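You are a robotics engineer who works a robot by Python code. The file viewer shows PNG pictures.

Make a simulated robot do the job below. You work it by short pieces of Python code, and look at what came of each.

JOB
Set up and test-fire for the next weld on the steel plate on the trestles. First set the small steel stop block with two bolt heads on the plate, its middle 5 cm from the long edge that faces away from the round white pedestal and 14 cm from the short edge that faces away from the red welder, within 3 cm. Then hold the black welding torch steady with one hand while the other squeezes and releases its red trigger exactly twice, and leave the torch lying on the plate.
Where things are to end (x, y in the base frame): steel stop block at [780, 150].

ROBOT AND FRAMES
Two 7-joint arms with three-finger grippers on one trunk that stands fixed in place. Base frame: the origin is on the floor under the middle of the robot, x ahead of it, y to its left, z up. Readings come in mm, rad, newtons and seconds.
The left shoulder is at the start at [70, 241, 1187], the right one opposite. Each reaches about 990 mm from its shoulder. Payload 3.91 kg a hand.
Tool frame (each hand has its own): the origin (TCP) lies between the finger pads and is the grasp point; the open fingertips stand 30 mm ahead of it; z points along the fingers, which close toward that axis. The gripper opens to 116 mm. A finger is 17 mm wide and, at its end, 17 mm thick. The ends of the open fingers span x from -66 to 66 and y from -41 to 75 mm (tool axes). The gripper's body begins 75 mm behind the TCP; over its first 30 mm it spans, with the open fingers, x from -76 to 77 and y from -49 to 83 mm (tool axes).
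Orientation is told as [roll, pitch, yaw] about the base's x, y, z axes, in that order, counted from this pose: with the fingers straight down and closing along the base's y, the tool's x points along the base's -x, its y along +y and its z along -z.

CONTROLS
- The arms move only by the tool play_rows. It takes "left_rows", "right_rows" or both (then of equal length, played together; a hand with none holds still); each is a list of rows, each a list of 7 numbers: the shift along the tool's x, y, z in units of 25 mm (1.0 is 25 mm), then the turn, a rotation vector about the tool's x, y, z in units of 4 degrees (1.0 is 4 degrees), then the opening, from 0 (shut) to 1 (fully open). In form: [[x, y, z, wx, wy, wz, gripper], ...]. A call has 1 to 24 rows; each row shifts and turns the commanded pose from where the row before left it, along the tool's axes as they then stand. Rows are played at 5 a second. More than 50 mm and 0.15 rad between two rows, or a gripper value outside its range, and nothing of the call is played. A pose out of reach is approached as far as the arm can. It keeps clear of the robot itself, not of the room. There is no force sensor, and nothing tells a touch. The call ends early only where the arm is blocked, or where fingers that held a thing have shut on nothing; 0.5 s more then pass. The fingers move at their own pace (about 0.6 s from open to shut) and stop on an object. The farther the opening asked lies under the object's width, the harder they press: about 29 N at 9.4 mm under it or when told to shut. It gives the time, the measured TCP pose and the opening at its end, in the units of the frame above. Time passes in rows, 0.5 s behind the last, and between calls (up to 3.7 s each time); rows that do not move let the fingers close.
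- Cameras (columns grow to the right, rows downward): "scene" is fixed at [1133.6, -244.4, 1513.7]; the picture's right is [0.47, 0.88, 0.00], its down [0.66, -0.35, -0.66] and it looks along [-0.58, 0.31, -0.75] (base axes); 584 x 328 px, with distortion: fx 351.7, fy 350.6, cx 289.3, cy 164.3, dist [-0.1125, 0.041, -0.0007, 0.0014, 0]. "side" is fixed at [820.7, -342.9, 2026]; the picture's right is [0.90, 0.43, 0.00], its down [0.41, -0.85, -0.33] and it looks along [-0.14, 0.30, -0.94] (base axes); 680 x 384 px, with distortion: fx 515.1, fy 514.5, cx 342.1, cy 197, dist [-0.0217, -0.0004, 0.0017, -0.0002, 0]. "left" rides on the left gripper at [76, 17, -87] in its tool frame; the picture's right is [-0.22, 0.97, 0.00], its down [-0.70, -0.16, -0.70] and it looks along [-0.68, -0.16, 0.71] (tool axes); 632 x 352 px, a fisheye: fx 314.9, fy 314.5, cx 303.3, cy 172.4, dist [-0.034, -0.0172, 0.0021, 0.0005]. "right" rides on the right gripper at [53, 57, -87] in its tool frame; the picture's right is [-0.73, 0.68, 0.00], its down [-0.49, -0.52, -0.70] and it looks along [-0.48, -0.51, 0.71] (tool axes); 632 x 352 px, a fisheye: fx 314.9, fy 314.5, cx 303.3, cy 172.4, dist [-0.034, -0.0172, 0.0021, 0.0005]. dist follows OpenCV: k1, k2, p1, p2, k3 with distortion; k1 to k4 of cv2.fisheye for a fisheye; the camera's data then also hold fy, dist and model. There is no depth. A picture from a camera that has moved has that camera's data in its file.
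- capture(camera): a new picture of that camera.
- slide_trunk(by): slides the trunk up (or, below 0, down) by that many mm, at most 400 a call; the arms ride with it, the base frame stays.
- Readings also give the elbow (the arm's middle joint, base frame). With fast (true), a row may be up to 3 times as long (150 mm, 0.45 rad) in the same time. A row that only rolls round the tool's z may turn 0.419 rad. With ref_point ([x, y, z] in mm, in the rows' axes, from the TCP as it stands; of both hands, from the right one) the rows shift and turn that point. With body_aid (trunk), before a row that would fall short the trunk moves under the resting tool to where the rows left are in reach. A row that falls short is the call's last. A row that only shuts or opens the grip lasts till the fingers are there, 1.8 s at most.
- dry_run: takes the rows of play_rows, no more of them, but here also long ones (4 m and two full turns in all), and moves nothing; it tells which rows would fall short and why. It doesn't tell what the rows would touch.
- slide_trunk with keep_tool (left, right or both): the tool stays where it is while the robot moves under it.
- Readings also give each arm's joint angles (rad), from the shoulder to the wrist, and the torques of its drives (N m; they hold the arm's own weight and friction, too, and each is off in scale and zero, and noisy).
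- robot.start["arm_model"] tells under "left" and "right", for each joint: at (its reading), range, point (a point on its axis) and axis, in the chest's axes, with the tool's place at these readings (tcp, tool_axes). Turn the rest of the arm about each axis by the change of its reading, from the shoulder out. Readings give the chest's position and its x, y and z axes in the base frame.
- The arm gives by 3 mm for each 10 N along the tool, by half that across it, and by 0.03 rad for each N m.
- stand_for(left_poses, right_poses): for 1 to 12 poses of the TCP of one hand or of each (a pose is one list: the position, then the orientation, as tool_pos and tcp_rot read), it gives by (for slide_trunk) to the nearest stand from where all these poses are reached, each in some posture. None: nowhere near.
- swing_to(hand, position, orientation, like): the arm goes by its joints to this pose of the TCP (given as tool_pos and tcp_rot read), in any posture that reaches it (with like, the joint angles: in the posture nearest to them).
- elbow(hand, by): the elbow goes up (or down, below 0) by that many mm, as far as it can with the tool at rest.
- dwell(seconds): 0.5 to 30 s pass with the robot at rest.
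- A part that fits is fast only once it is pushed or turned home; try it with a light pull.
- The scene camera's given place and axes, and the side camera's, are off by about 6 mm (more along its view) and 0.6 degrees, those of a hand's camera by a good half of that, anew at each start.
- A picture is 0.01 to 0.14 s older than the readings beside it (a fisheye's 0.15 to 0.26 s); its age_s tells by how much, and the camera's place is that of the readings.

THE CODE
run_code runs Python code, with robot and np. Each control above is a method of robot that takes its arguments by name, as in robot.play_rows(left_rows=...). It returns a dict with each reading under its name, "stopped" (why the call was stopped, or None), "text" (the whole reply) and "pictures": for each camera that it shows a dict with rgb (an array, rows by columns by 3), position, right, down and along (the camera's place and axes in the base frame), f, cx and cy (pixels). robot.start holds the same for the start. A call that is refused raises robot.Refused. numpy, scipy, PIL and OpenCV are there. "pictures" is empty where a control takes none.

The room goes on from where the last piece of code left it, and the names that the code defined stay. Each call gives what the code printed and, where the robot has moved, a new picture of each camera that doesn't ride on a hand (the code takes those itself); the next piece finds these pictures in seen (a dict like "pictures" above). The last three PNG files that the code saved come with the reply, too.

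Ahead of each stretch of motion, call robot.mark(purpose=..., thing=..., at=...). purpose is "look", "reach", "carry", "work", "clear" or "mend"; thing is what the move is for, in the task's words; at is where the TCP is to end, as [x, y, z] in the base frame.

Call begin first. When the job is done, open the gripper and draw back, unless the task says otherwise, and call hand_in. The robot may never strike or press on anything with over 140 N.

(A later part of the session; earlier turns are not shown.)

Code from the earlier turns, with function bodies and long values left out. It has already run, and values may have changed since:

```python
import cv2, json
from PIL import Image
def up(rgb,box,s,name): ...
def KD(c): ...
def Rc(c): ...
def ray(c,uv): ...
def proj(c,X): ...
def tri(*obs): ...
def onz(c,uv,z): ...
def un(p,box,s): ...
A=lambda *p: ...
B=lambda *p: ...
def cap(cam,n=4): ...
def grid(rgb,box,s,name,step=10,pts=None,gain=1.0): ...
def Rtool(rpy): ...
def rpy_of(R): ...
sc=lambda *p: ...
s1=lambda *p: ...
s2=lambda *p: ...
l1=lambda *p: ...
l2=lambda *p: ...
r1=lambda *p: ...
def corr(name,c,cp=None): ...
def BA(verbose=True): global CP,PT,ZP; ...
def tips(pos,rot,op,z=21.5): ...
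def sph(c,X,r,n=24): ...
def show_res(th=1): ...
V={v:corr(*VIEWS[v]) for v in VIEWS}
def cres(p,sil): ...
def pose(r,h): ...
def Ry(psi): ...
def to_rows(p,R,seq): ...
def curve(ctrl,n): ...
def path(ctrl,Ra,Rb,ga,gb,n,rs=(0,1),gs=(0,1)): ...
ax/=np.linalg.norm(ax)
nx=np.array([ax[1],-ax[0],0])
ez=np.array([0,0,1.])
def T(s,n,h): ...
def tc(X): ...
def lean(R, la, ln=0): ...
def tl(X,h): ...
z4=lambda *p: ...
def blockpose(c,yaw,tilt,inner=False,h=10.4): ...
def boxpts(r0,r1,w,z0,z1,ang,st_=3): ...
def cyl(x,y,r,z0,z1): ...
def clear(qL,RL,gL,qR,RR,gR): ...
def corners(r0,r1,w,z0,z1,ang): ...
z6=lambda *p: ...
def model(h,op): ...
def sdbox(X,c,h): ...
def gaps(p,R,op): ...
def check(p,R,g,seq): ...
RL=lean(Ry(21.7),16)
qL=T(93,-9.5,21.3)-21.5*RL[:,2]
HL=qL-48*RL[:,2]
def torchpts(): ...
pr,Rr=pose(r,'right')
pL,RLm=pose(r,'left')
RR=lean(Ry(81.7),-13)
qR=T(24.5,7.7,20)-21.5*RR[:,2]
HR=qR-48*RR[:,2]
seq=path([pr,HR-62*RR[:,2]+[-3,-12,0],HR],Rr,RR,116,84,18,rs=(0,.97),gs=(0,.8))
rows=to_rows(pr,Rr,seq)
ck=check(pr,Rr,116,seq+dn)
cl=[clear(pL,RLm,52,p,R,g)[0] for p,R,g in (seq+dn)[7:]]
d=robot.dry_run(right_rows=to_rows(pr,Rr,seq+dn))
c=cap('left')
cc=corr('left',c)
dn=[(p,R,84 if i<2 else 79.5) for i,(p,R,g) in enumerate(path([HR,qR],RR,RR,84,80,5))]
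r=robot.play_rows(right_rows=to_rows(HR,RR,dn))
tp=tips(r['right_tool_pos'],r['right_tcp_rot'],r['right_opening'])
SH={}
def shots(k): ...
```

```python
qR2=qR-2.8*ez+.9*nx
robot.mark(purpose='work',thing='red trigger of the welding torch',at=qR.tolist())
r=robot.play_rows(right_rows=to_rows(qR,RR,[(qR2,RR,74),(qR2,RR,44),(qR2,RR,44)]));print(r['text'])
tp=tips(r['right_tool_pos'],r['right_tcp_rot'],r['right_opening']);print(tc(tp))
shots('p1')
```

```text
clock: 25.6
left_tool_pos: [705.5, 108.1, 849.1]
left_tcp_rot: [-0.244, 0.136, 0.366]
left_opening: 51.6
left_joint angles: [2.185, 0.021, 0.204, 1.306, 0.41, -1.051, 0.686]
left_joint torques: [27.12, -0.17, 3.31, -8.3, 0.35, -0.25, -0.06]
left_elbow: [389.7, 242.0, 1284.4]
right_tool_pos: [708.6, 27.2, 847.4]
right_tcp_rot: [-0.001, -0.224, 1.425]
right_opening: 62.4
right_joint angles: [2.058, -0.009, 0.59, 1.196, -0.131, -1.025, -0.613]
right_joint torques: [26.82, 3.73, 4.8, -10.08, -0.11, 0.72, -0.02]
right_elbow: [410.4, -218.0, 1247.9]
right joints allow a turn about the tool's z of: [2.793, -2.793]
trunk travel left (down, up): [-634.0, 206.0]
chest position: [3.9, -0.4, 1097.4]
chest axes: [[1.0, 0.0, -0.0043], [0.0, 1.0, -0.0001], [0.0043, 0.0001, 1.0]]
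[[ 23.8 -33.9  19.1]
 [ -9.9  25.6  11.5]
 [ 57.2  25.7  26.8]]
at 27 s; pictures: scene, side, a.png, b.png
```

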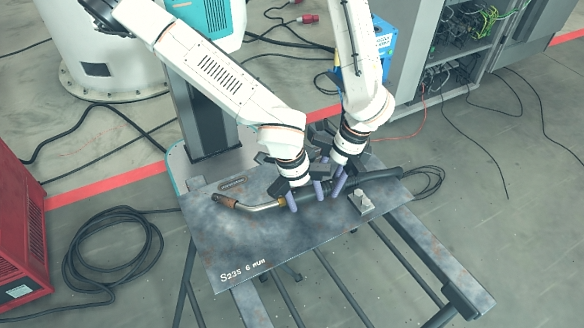

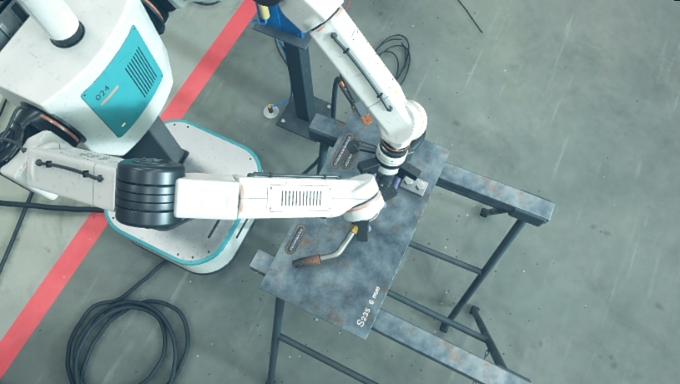

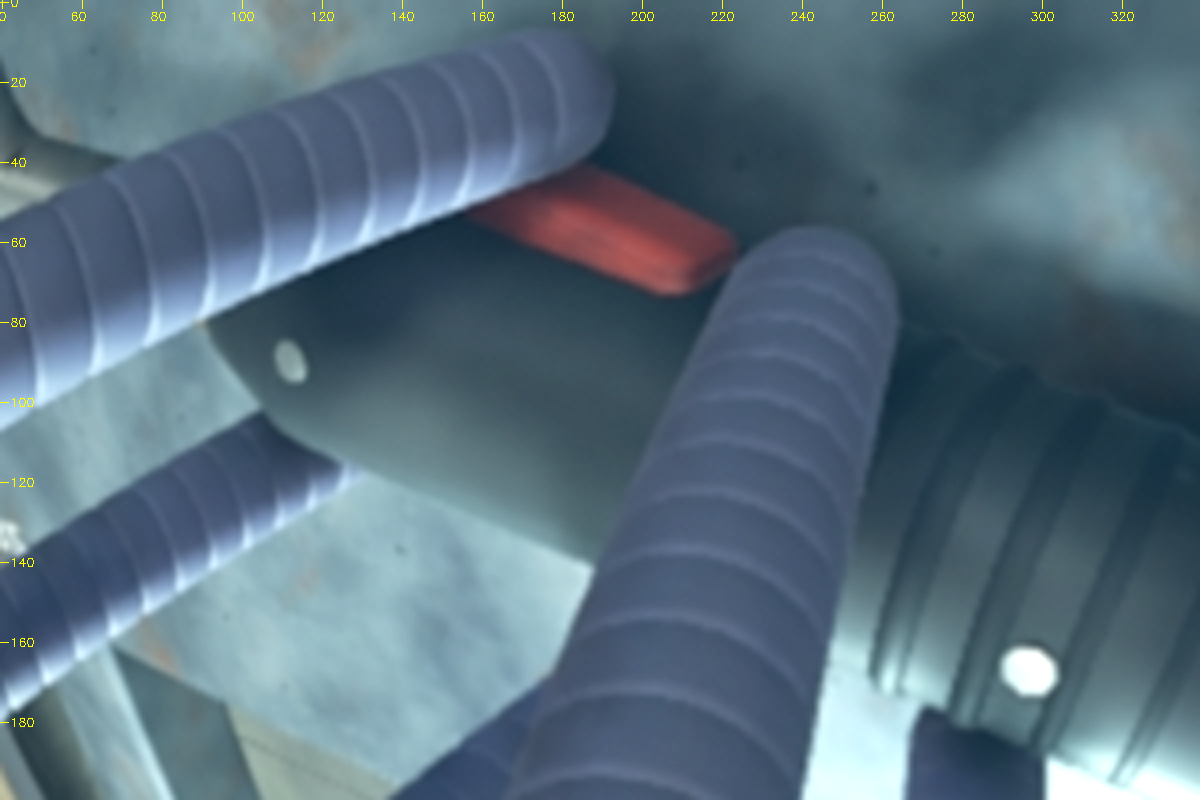

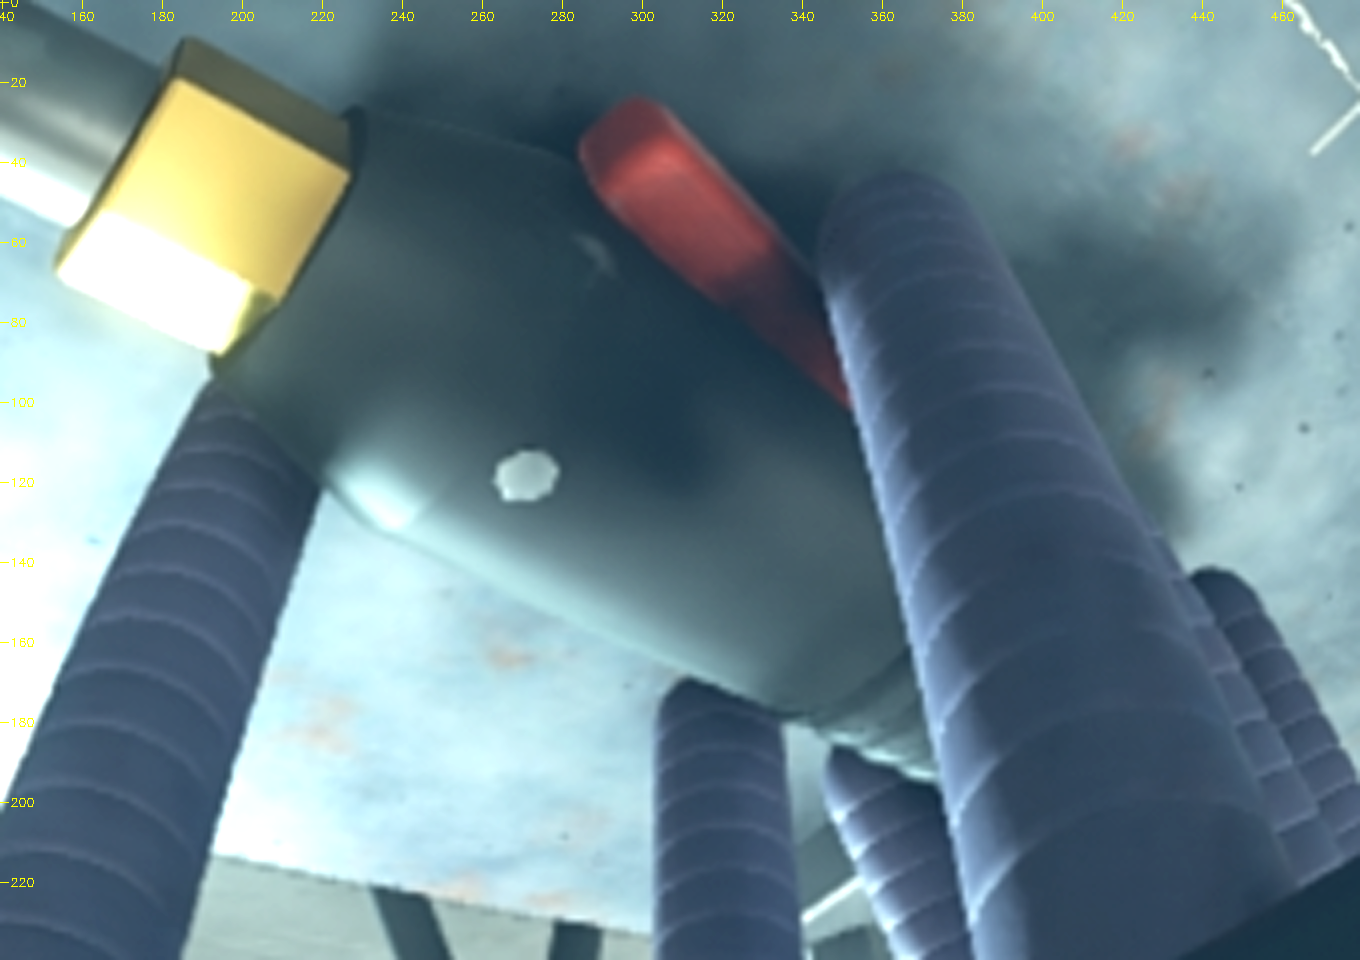

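```python
g=lambda mm:[0,0,0,0,0,0,mm/116]
r=robot.play_rows(right_rows=[g(77)]);print(r['right_tool_pos'],r['right_opening'],r['left_opening'],r['stopped'])
shots('r1')
```

```text
[710.3, 26.4, 847.7] 77.4 51.6 None
at 30 s; pictures: scene, side, a.png, b.png
```

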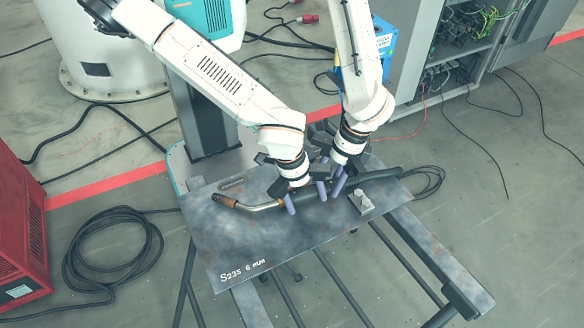

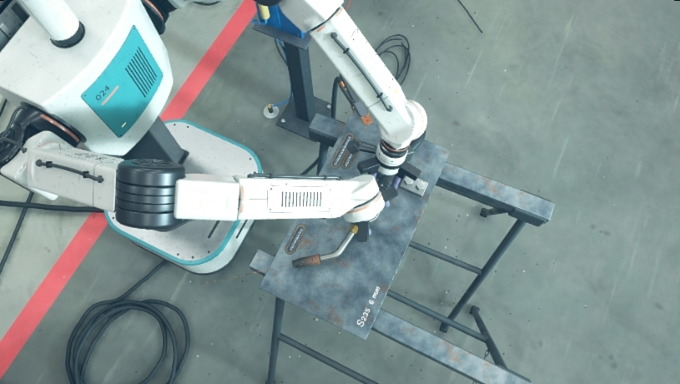

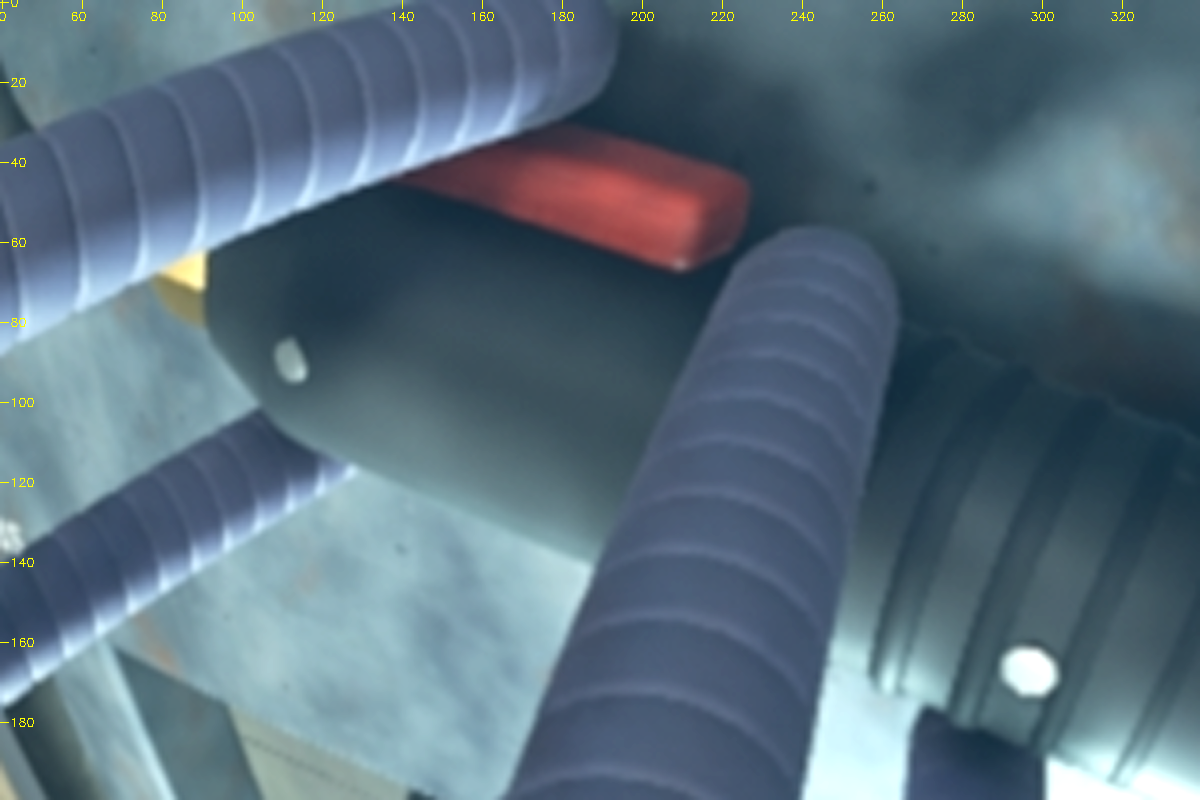

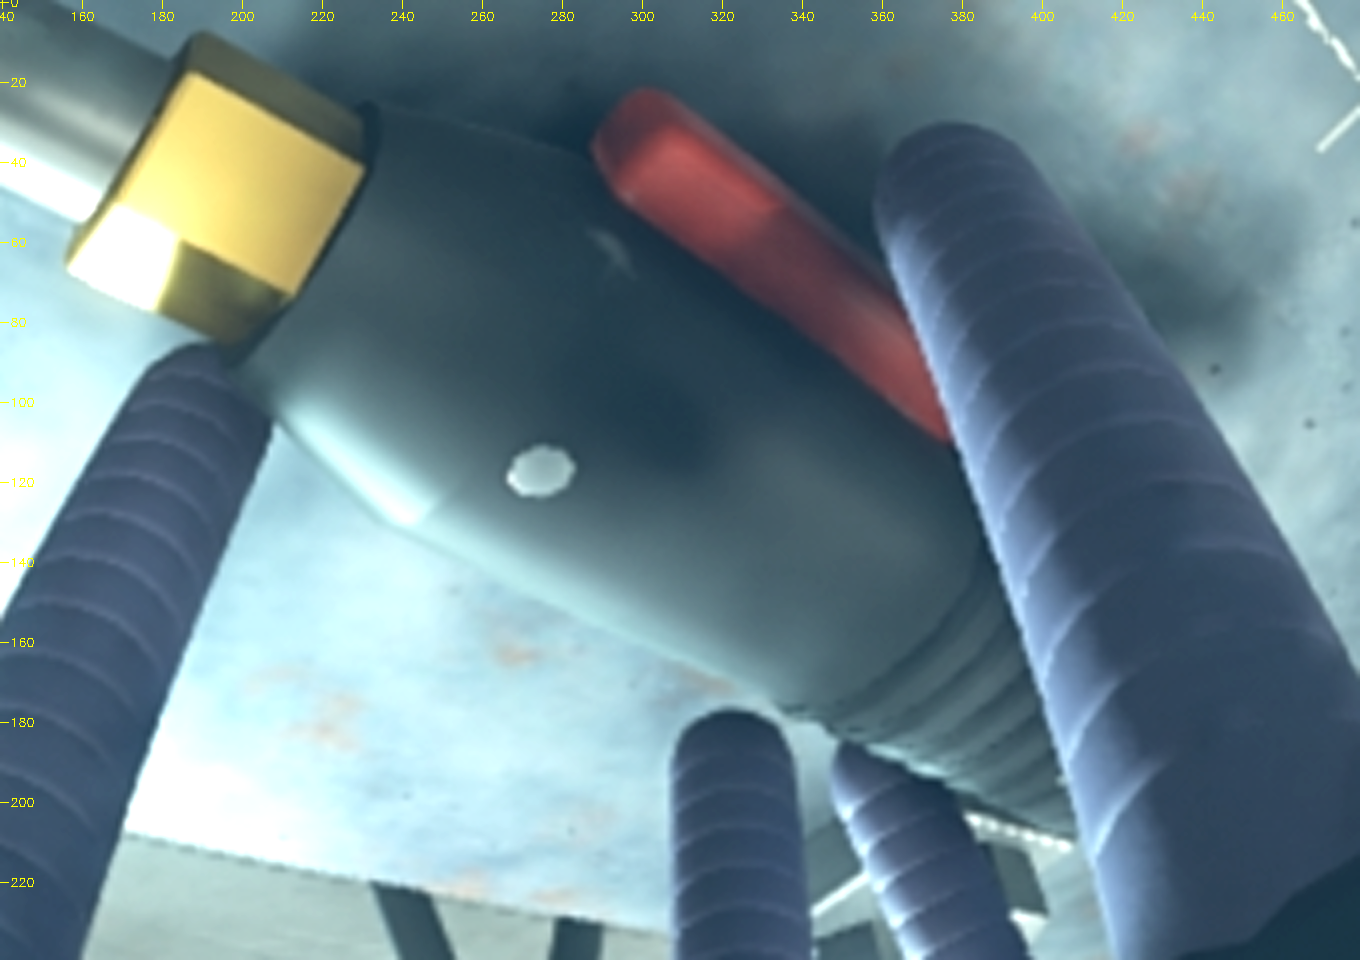

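```python
r=robot.play_rows(right_rows=[g(57)]);print(r['right_tool_pos'],r['right_opening'],r['left_opening'],r['stopped'])
SH['p2a']=(cap('left',2),cap('right',2))
r=robot.play_rows(right_rows=[g(44)]);print(r['right_tool_pos'],r['right_opening'],r['left_opening'],r['stopped'])
SH['p2']=(cap('left',2),cap('right',2))
r=robot.play_rows(right_rows=[g(78)]);print(r['right_tool_pos'],r['right_opening'],r['left_opening'],r['stopped'])
SH['r2']=(cap('left',2),cap('right',2))
ims=[]
for k in['pre','p1','r1','p2a','p2','r2']:
    im=cv2.resize(SH[k][0]['rgb'][0:100,130:260],None,fx=4,fy=4,interpolation=cv2.INTER_CUBIC);cv2.putText(im,k,(10,380),0,1,(255,255,0),2);ims.append(im)
    a=SH[k][0]['rgb'].astype(float);m=(a[...,0]-a[...,1])>15
    print(k,[int(np.argmax(m[:100,x])) for x in(195,205,215)],m[:100,195:230].sum())
Image.fromarray(np.vstack([np.hstack(ims[:3]),np.hstack(ims[3:])])).save('a.png')
```

```text
[708.9, 26.8, 847.0] 62.8 51.6 None
[708.8, 26.7, 847.0] 62.3 51.6 None
[708.8, 26.9, 846.7] 77.6 51.6 None
pre [35, 38, 41] 748
p1 [46, 50, 55] 505
r1 [35, 38, 41] 747
p2a [46, 50, 55] 508
p2 [46, 50, 55] 511
r2 [35, 38, 41] 738
at 33 s; pictures: scene, side, a.png
```

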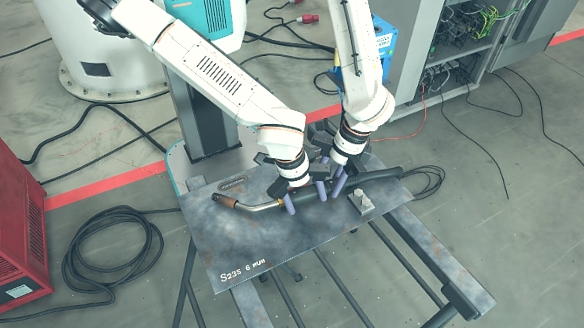

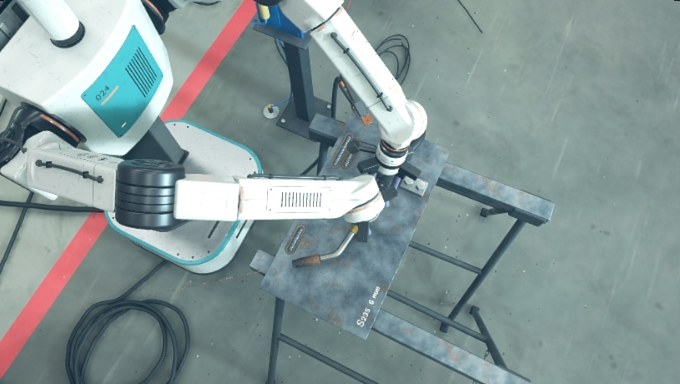

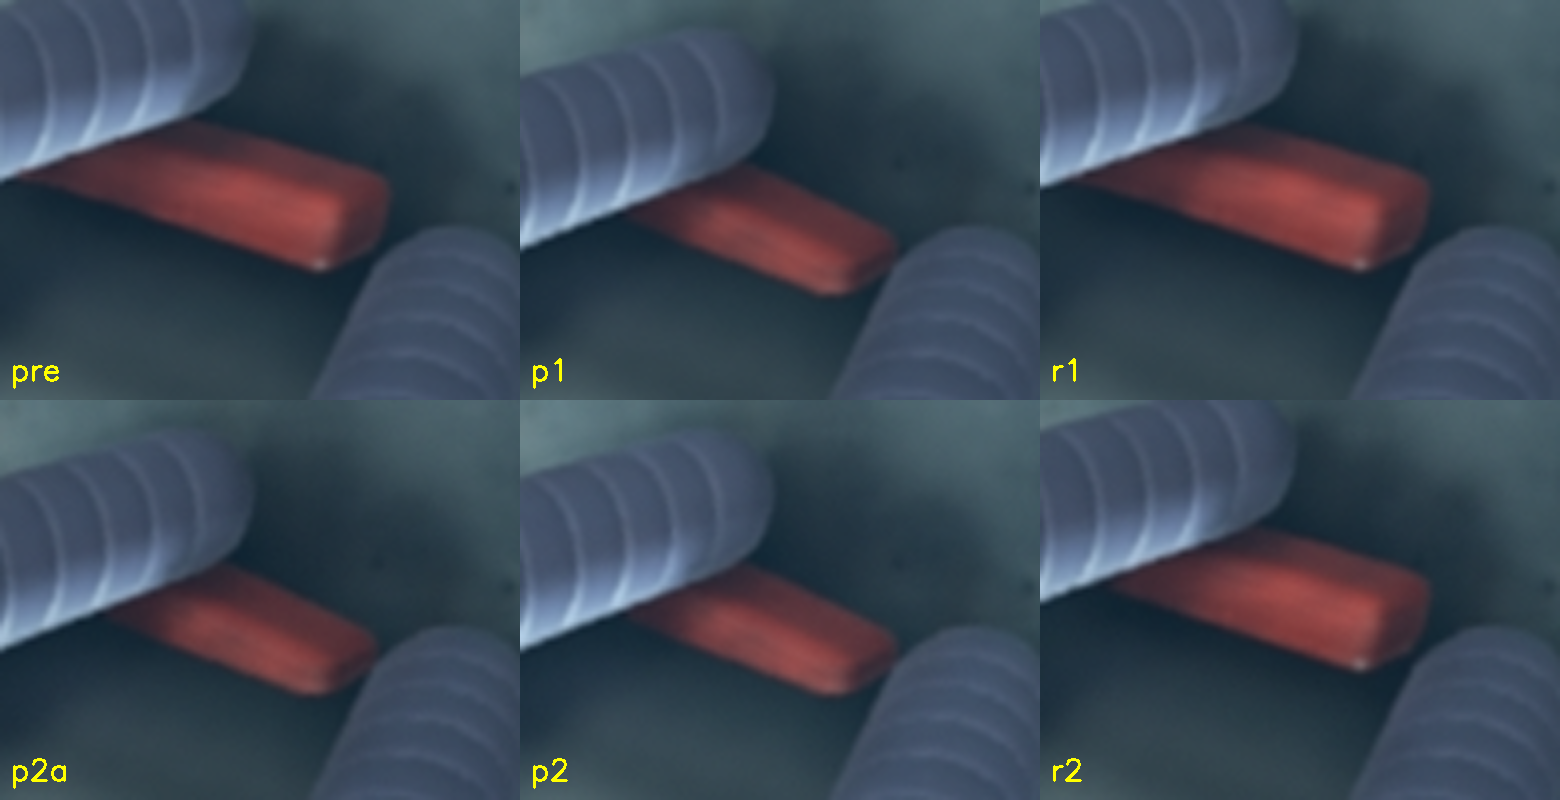

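```python
pr,_=pose(r,'right');pL,RLm=pose(r,'left')
ER=pr-150*RR[:,2]-55*ax
sR=path([pr,pr-120*RR[:,2],ER],RR,RR,78,116,9,gs=(.3,1))
EL=pL-150*RL[:,2]+20*ax
sL=[(pL,RL,66)]+path([pL,pL-120*RL[:,2],EL],RL,RL,66,116,9,gs=(.35,1))
ckR=check(pr,RR,78,sR);ckL=check(pL,RL,66,sL);print(ckR.min(0),ckL.min(0))
cl=[clear(pL,RLm,52,p,R,h)[0] for p,R,h in sR]+[clear(p,R,h,ER,RR,116)[0] for p,R,h in sL];print(np.array(cl))
d1=robot.dry_run(right_rows=to_rows(pr,RR,sR));print(d1['text'])
assert 'every row is in reach' in d1['text'] and min(cl)>8 and ckR[:,1:].min()>2 and ckL[:,1:].min()>2
robot.mark(purpose='clear',thing='red trigger of the welding torch',at=ER.tolist())
r=robot.play_rows(right_rows=to_rows(pr,RR,sR));print(r['right_tool_pos'],r['stopped'])
d2=robot.dry_run(left_rows=to_rows(pL,RL,sL));print(d2['text']);assert 'every row is in reach' in d2['text']
robot.mark(purpose='clear',thing='black welding torch',at=EL.tolist())
r=robot.play_rows(left_rows=to_rows(pL,RL,sL));print(r['text'])
F={k:cap(k) for k in['scene','side','left']}
grid(F['scene']['rgb'],(170,120,430,300),6,'a.png',10,proj(V['sc'],torchpts()))
grid(F['side']['rgb'],(300,100,460,240),7,'b.png',10,proj(V['si'],torchpts()))
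grid(F['left']['rgb'],(0,0,632,300),2.5,'c.png',20,proj(corr('left',F['left']),torchpts()))
```

```text
[ 2.1  3.8  4.9 58.8] [ 2.9  4.2  3.7 28. ]
[15.8 18.2 29.7 46.7 52.6 70.1 83.4 90.  90.  90.  90.  90.  90.  90.
 90.  90.  90.  90.  90. ]
every row is in reach
[696.7, -59.5, 993.1] None
every row is in reach
clock: 37.9
left_tool_pos: [713.7, 170.8, 991.1]
left_tcp_rot: [-0.246, 0.138, 0.359]
left_opening: 113.5
left_joint angles: [2.367, 0.117, 0.187, 1.234, 0.464, -1.384, 0.796]
left_joint torques: [27.24, -1.4, 2.94, -10.33, 0.28, 0.23, -0.03]
left_elbow: [349.6, 278.7, 1338.3]
right_tool_pos: [696.8, -59.0, 992.9]
right_tcp_rot: [0.001, -0.227, 1.424]
right_opening: 114.7
right_joint angles: [2.314, 0.197, 0.614, 1.323, -0.056, -1.265, -0.59]
right_joint torques: [24.95, 1.54, 6.14, -8.99, 0.23, 0.26, -0.03]
right_elbow: [356.1, -295.3, 1323.6]
left joints allow a turn about the tool's z of: [5.236, -2.443]
trunk travel left (down, up): [-634.0, 206.0]
chest position: [6.1, 0.4, 1096.5]
chest axes: [[1.0, 0.0, -0.0044], [0.0, 1.0, 0.0001], [0.0044, -0.0001, 1.0]]
at 38 s; pictures: scene, side, a.png, b.png, c.png
```

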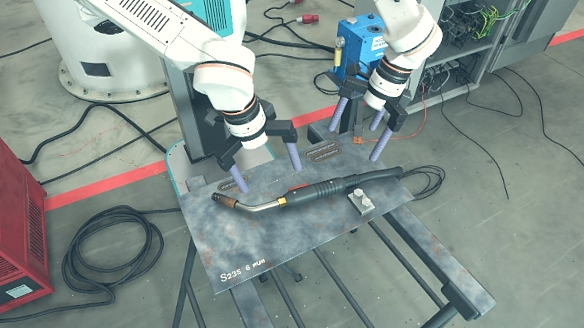

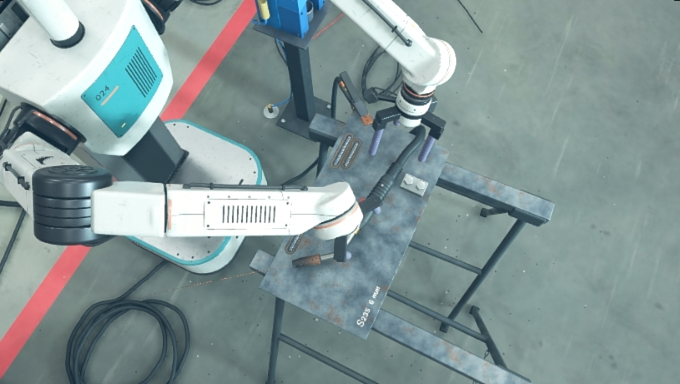

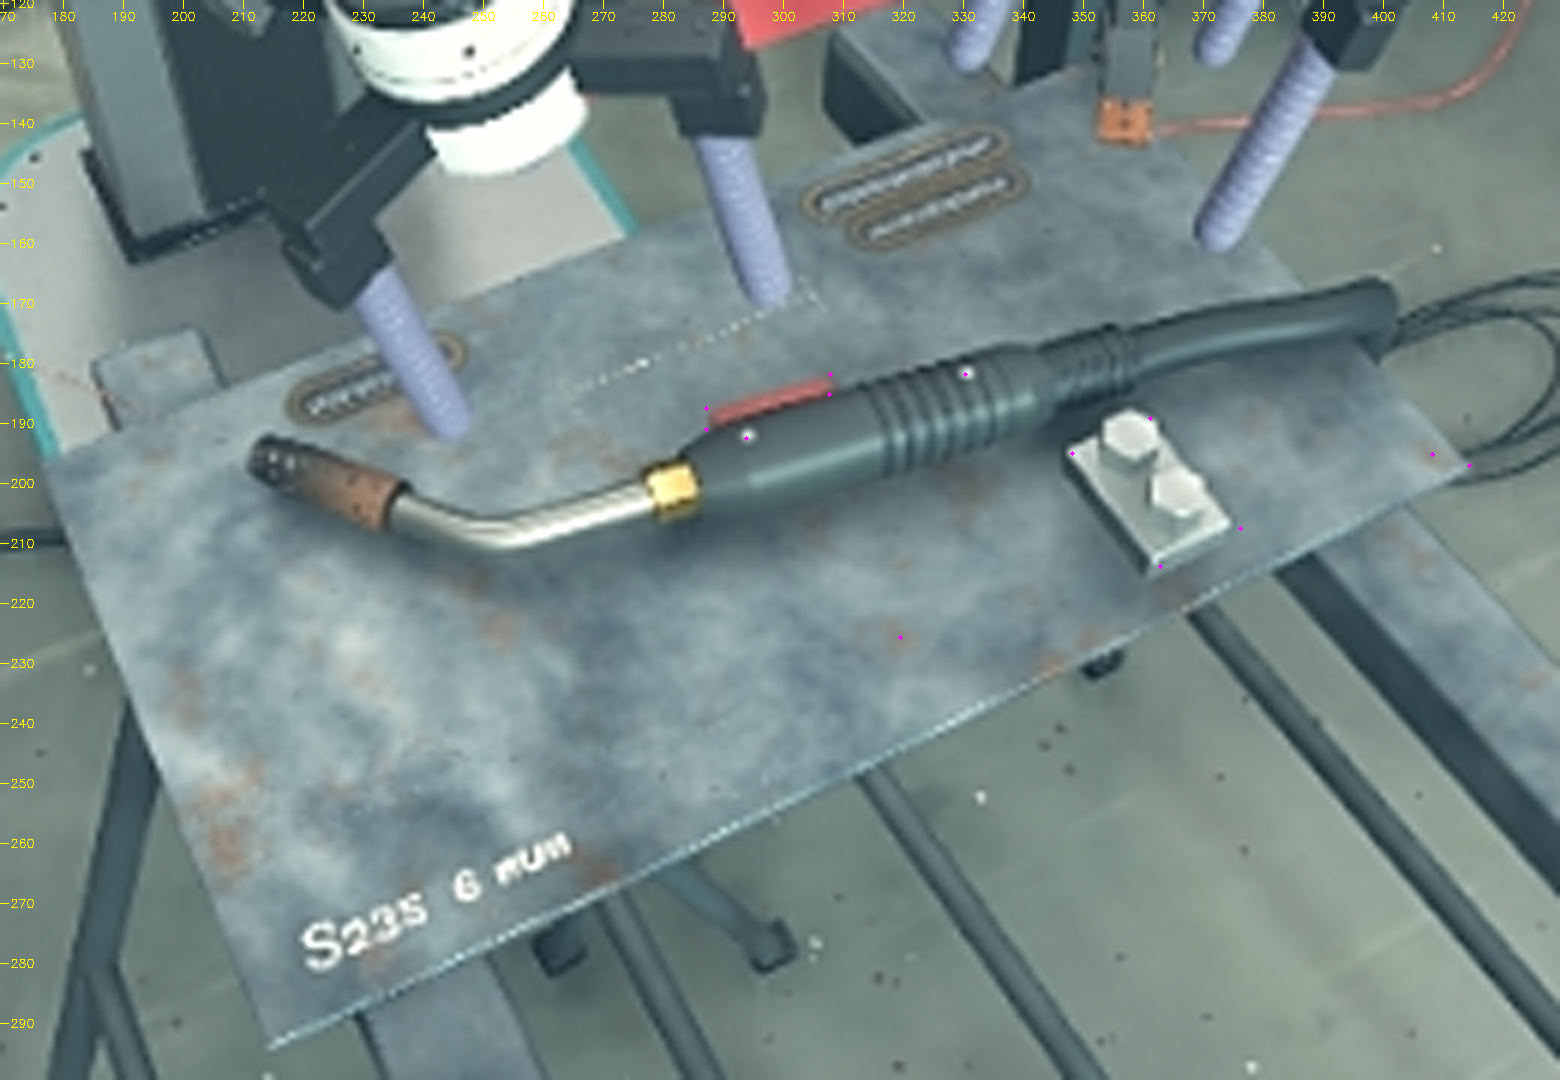

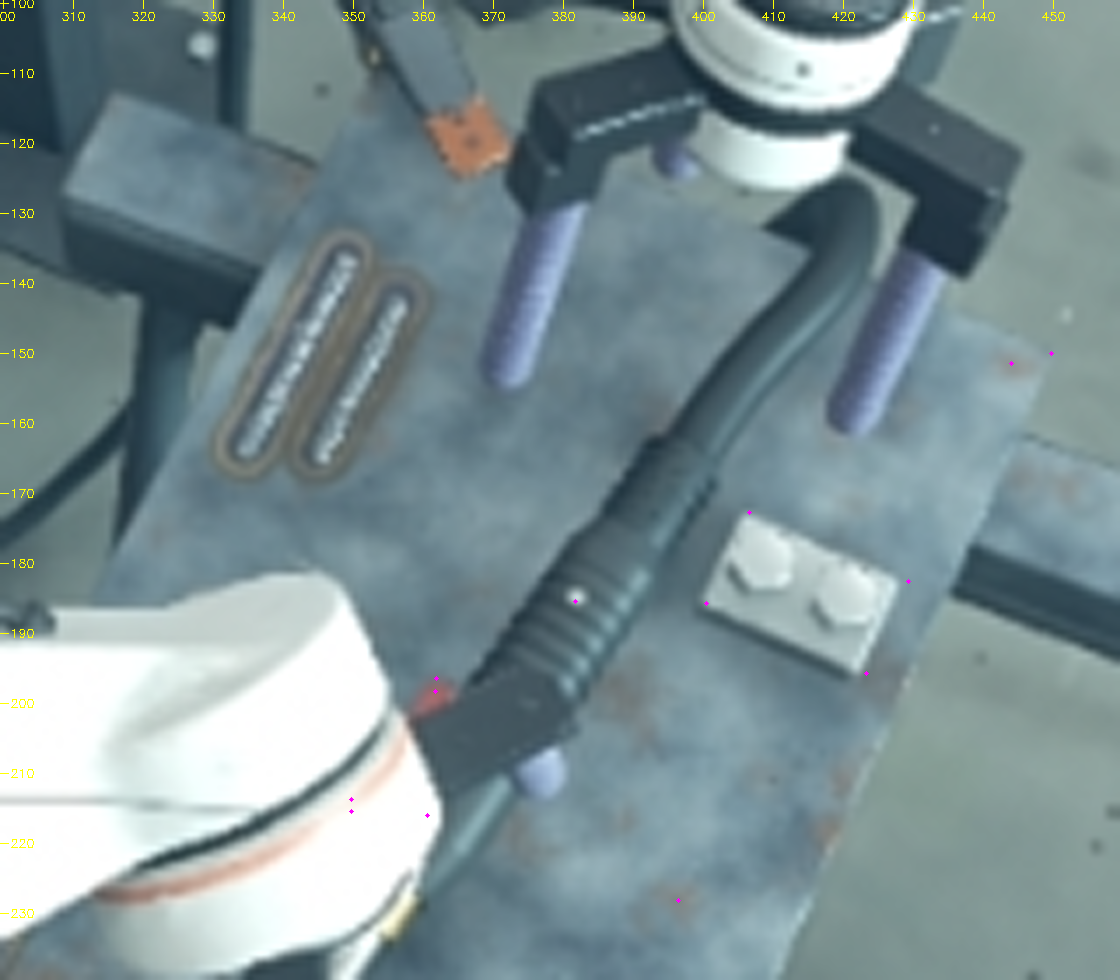

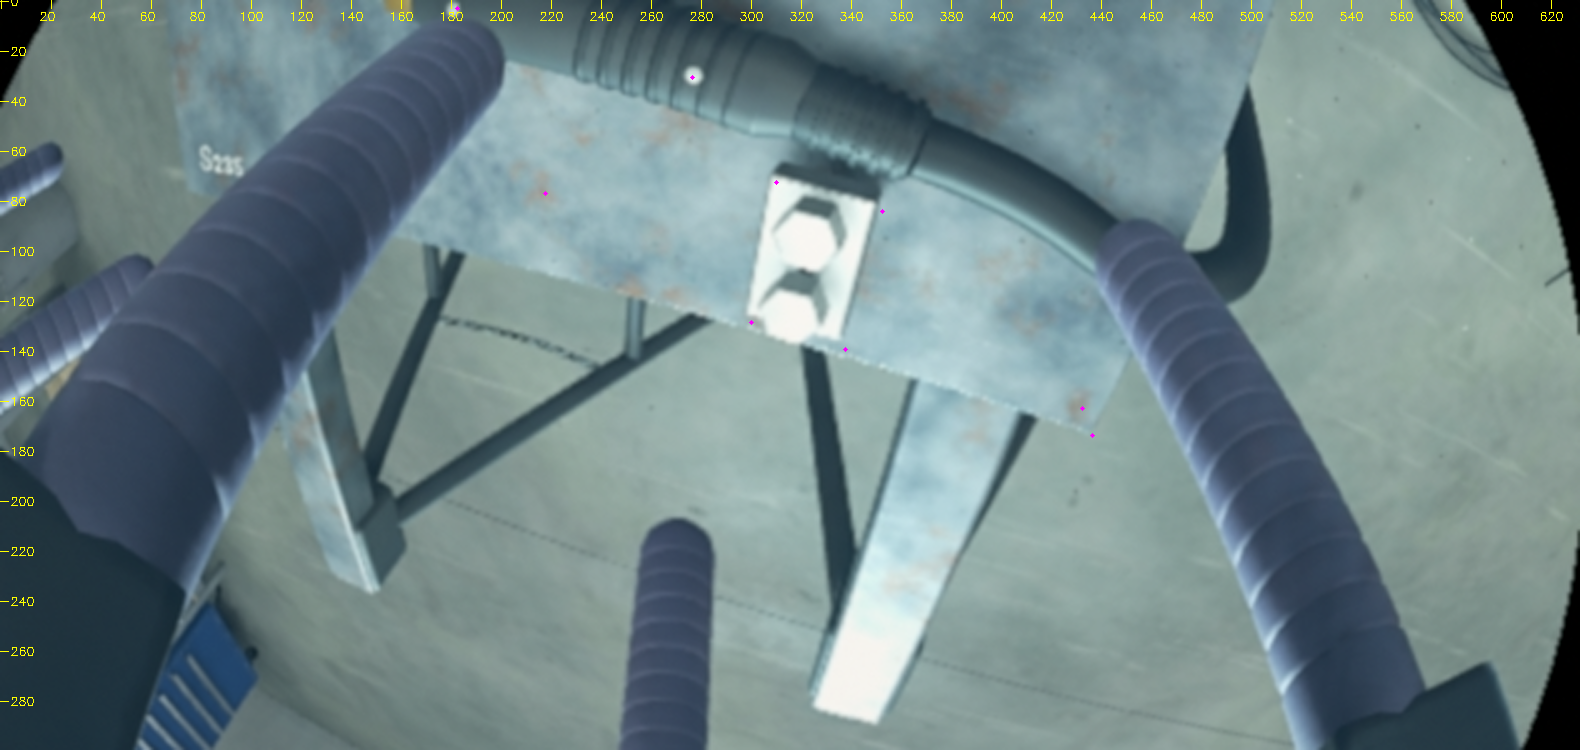

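```python
cl_=corr('left',F['left'])
Bs=[tri((V['sc'],sc(*a)[1]),(V['si'],un(b,(300,100),7)),(cl_,un(c_,(0,0),2.5))) for a,b,c_ in [((1130,431),(763,555),(806,240)),((1180,489),(847,591),(792,315))]]
m=(Bs[0][0]+Bs[1][0])/2;print(Bs,m,'from long edge',828.8-m[0],'from short edge',PT['cFL'][1]-m[1])
```

```text
[(array([764.3, 149.2, 839.2]), [0.1, 1.0, 0.9]), (array([796.5, 150.1, 838.3]), [0.5, 0.7, 1.2])] [780.4  149.65 838.75] from long edge 48.39999999999998 from short edge 134.1955549348624
at 38 s; pictures: none, as the robot has not moved
```

Request:
hand_in()

```text
Handed in.
```

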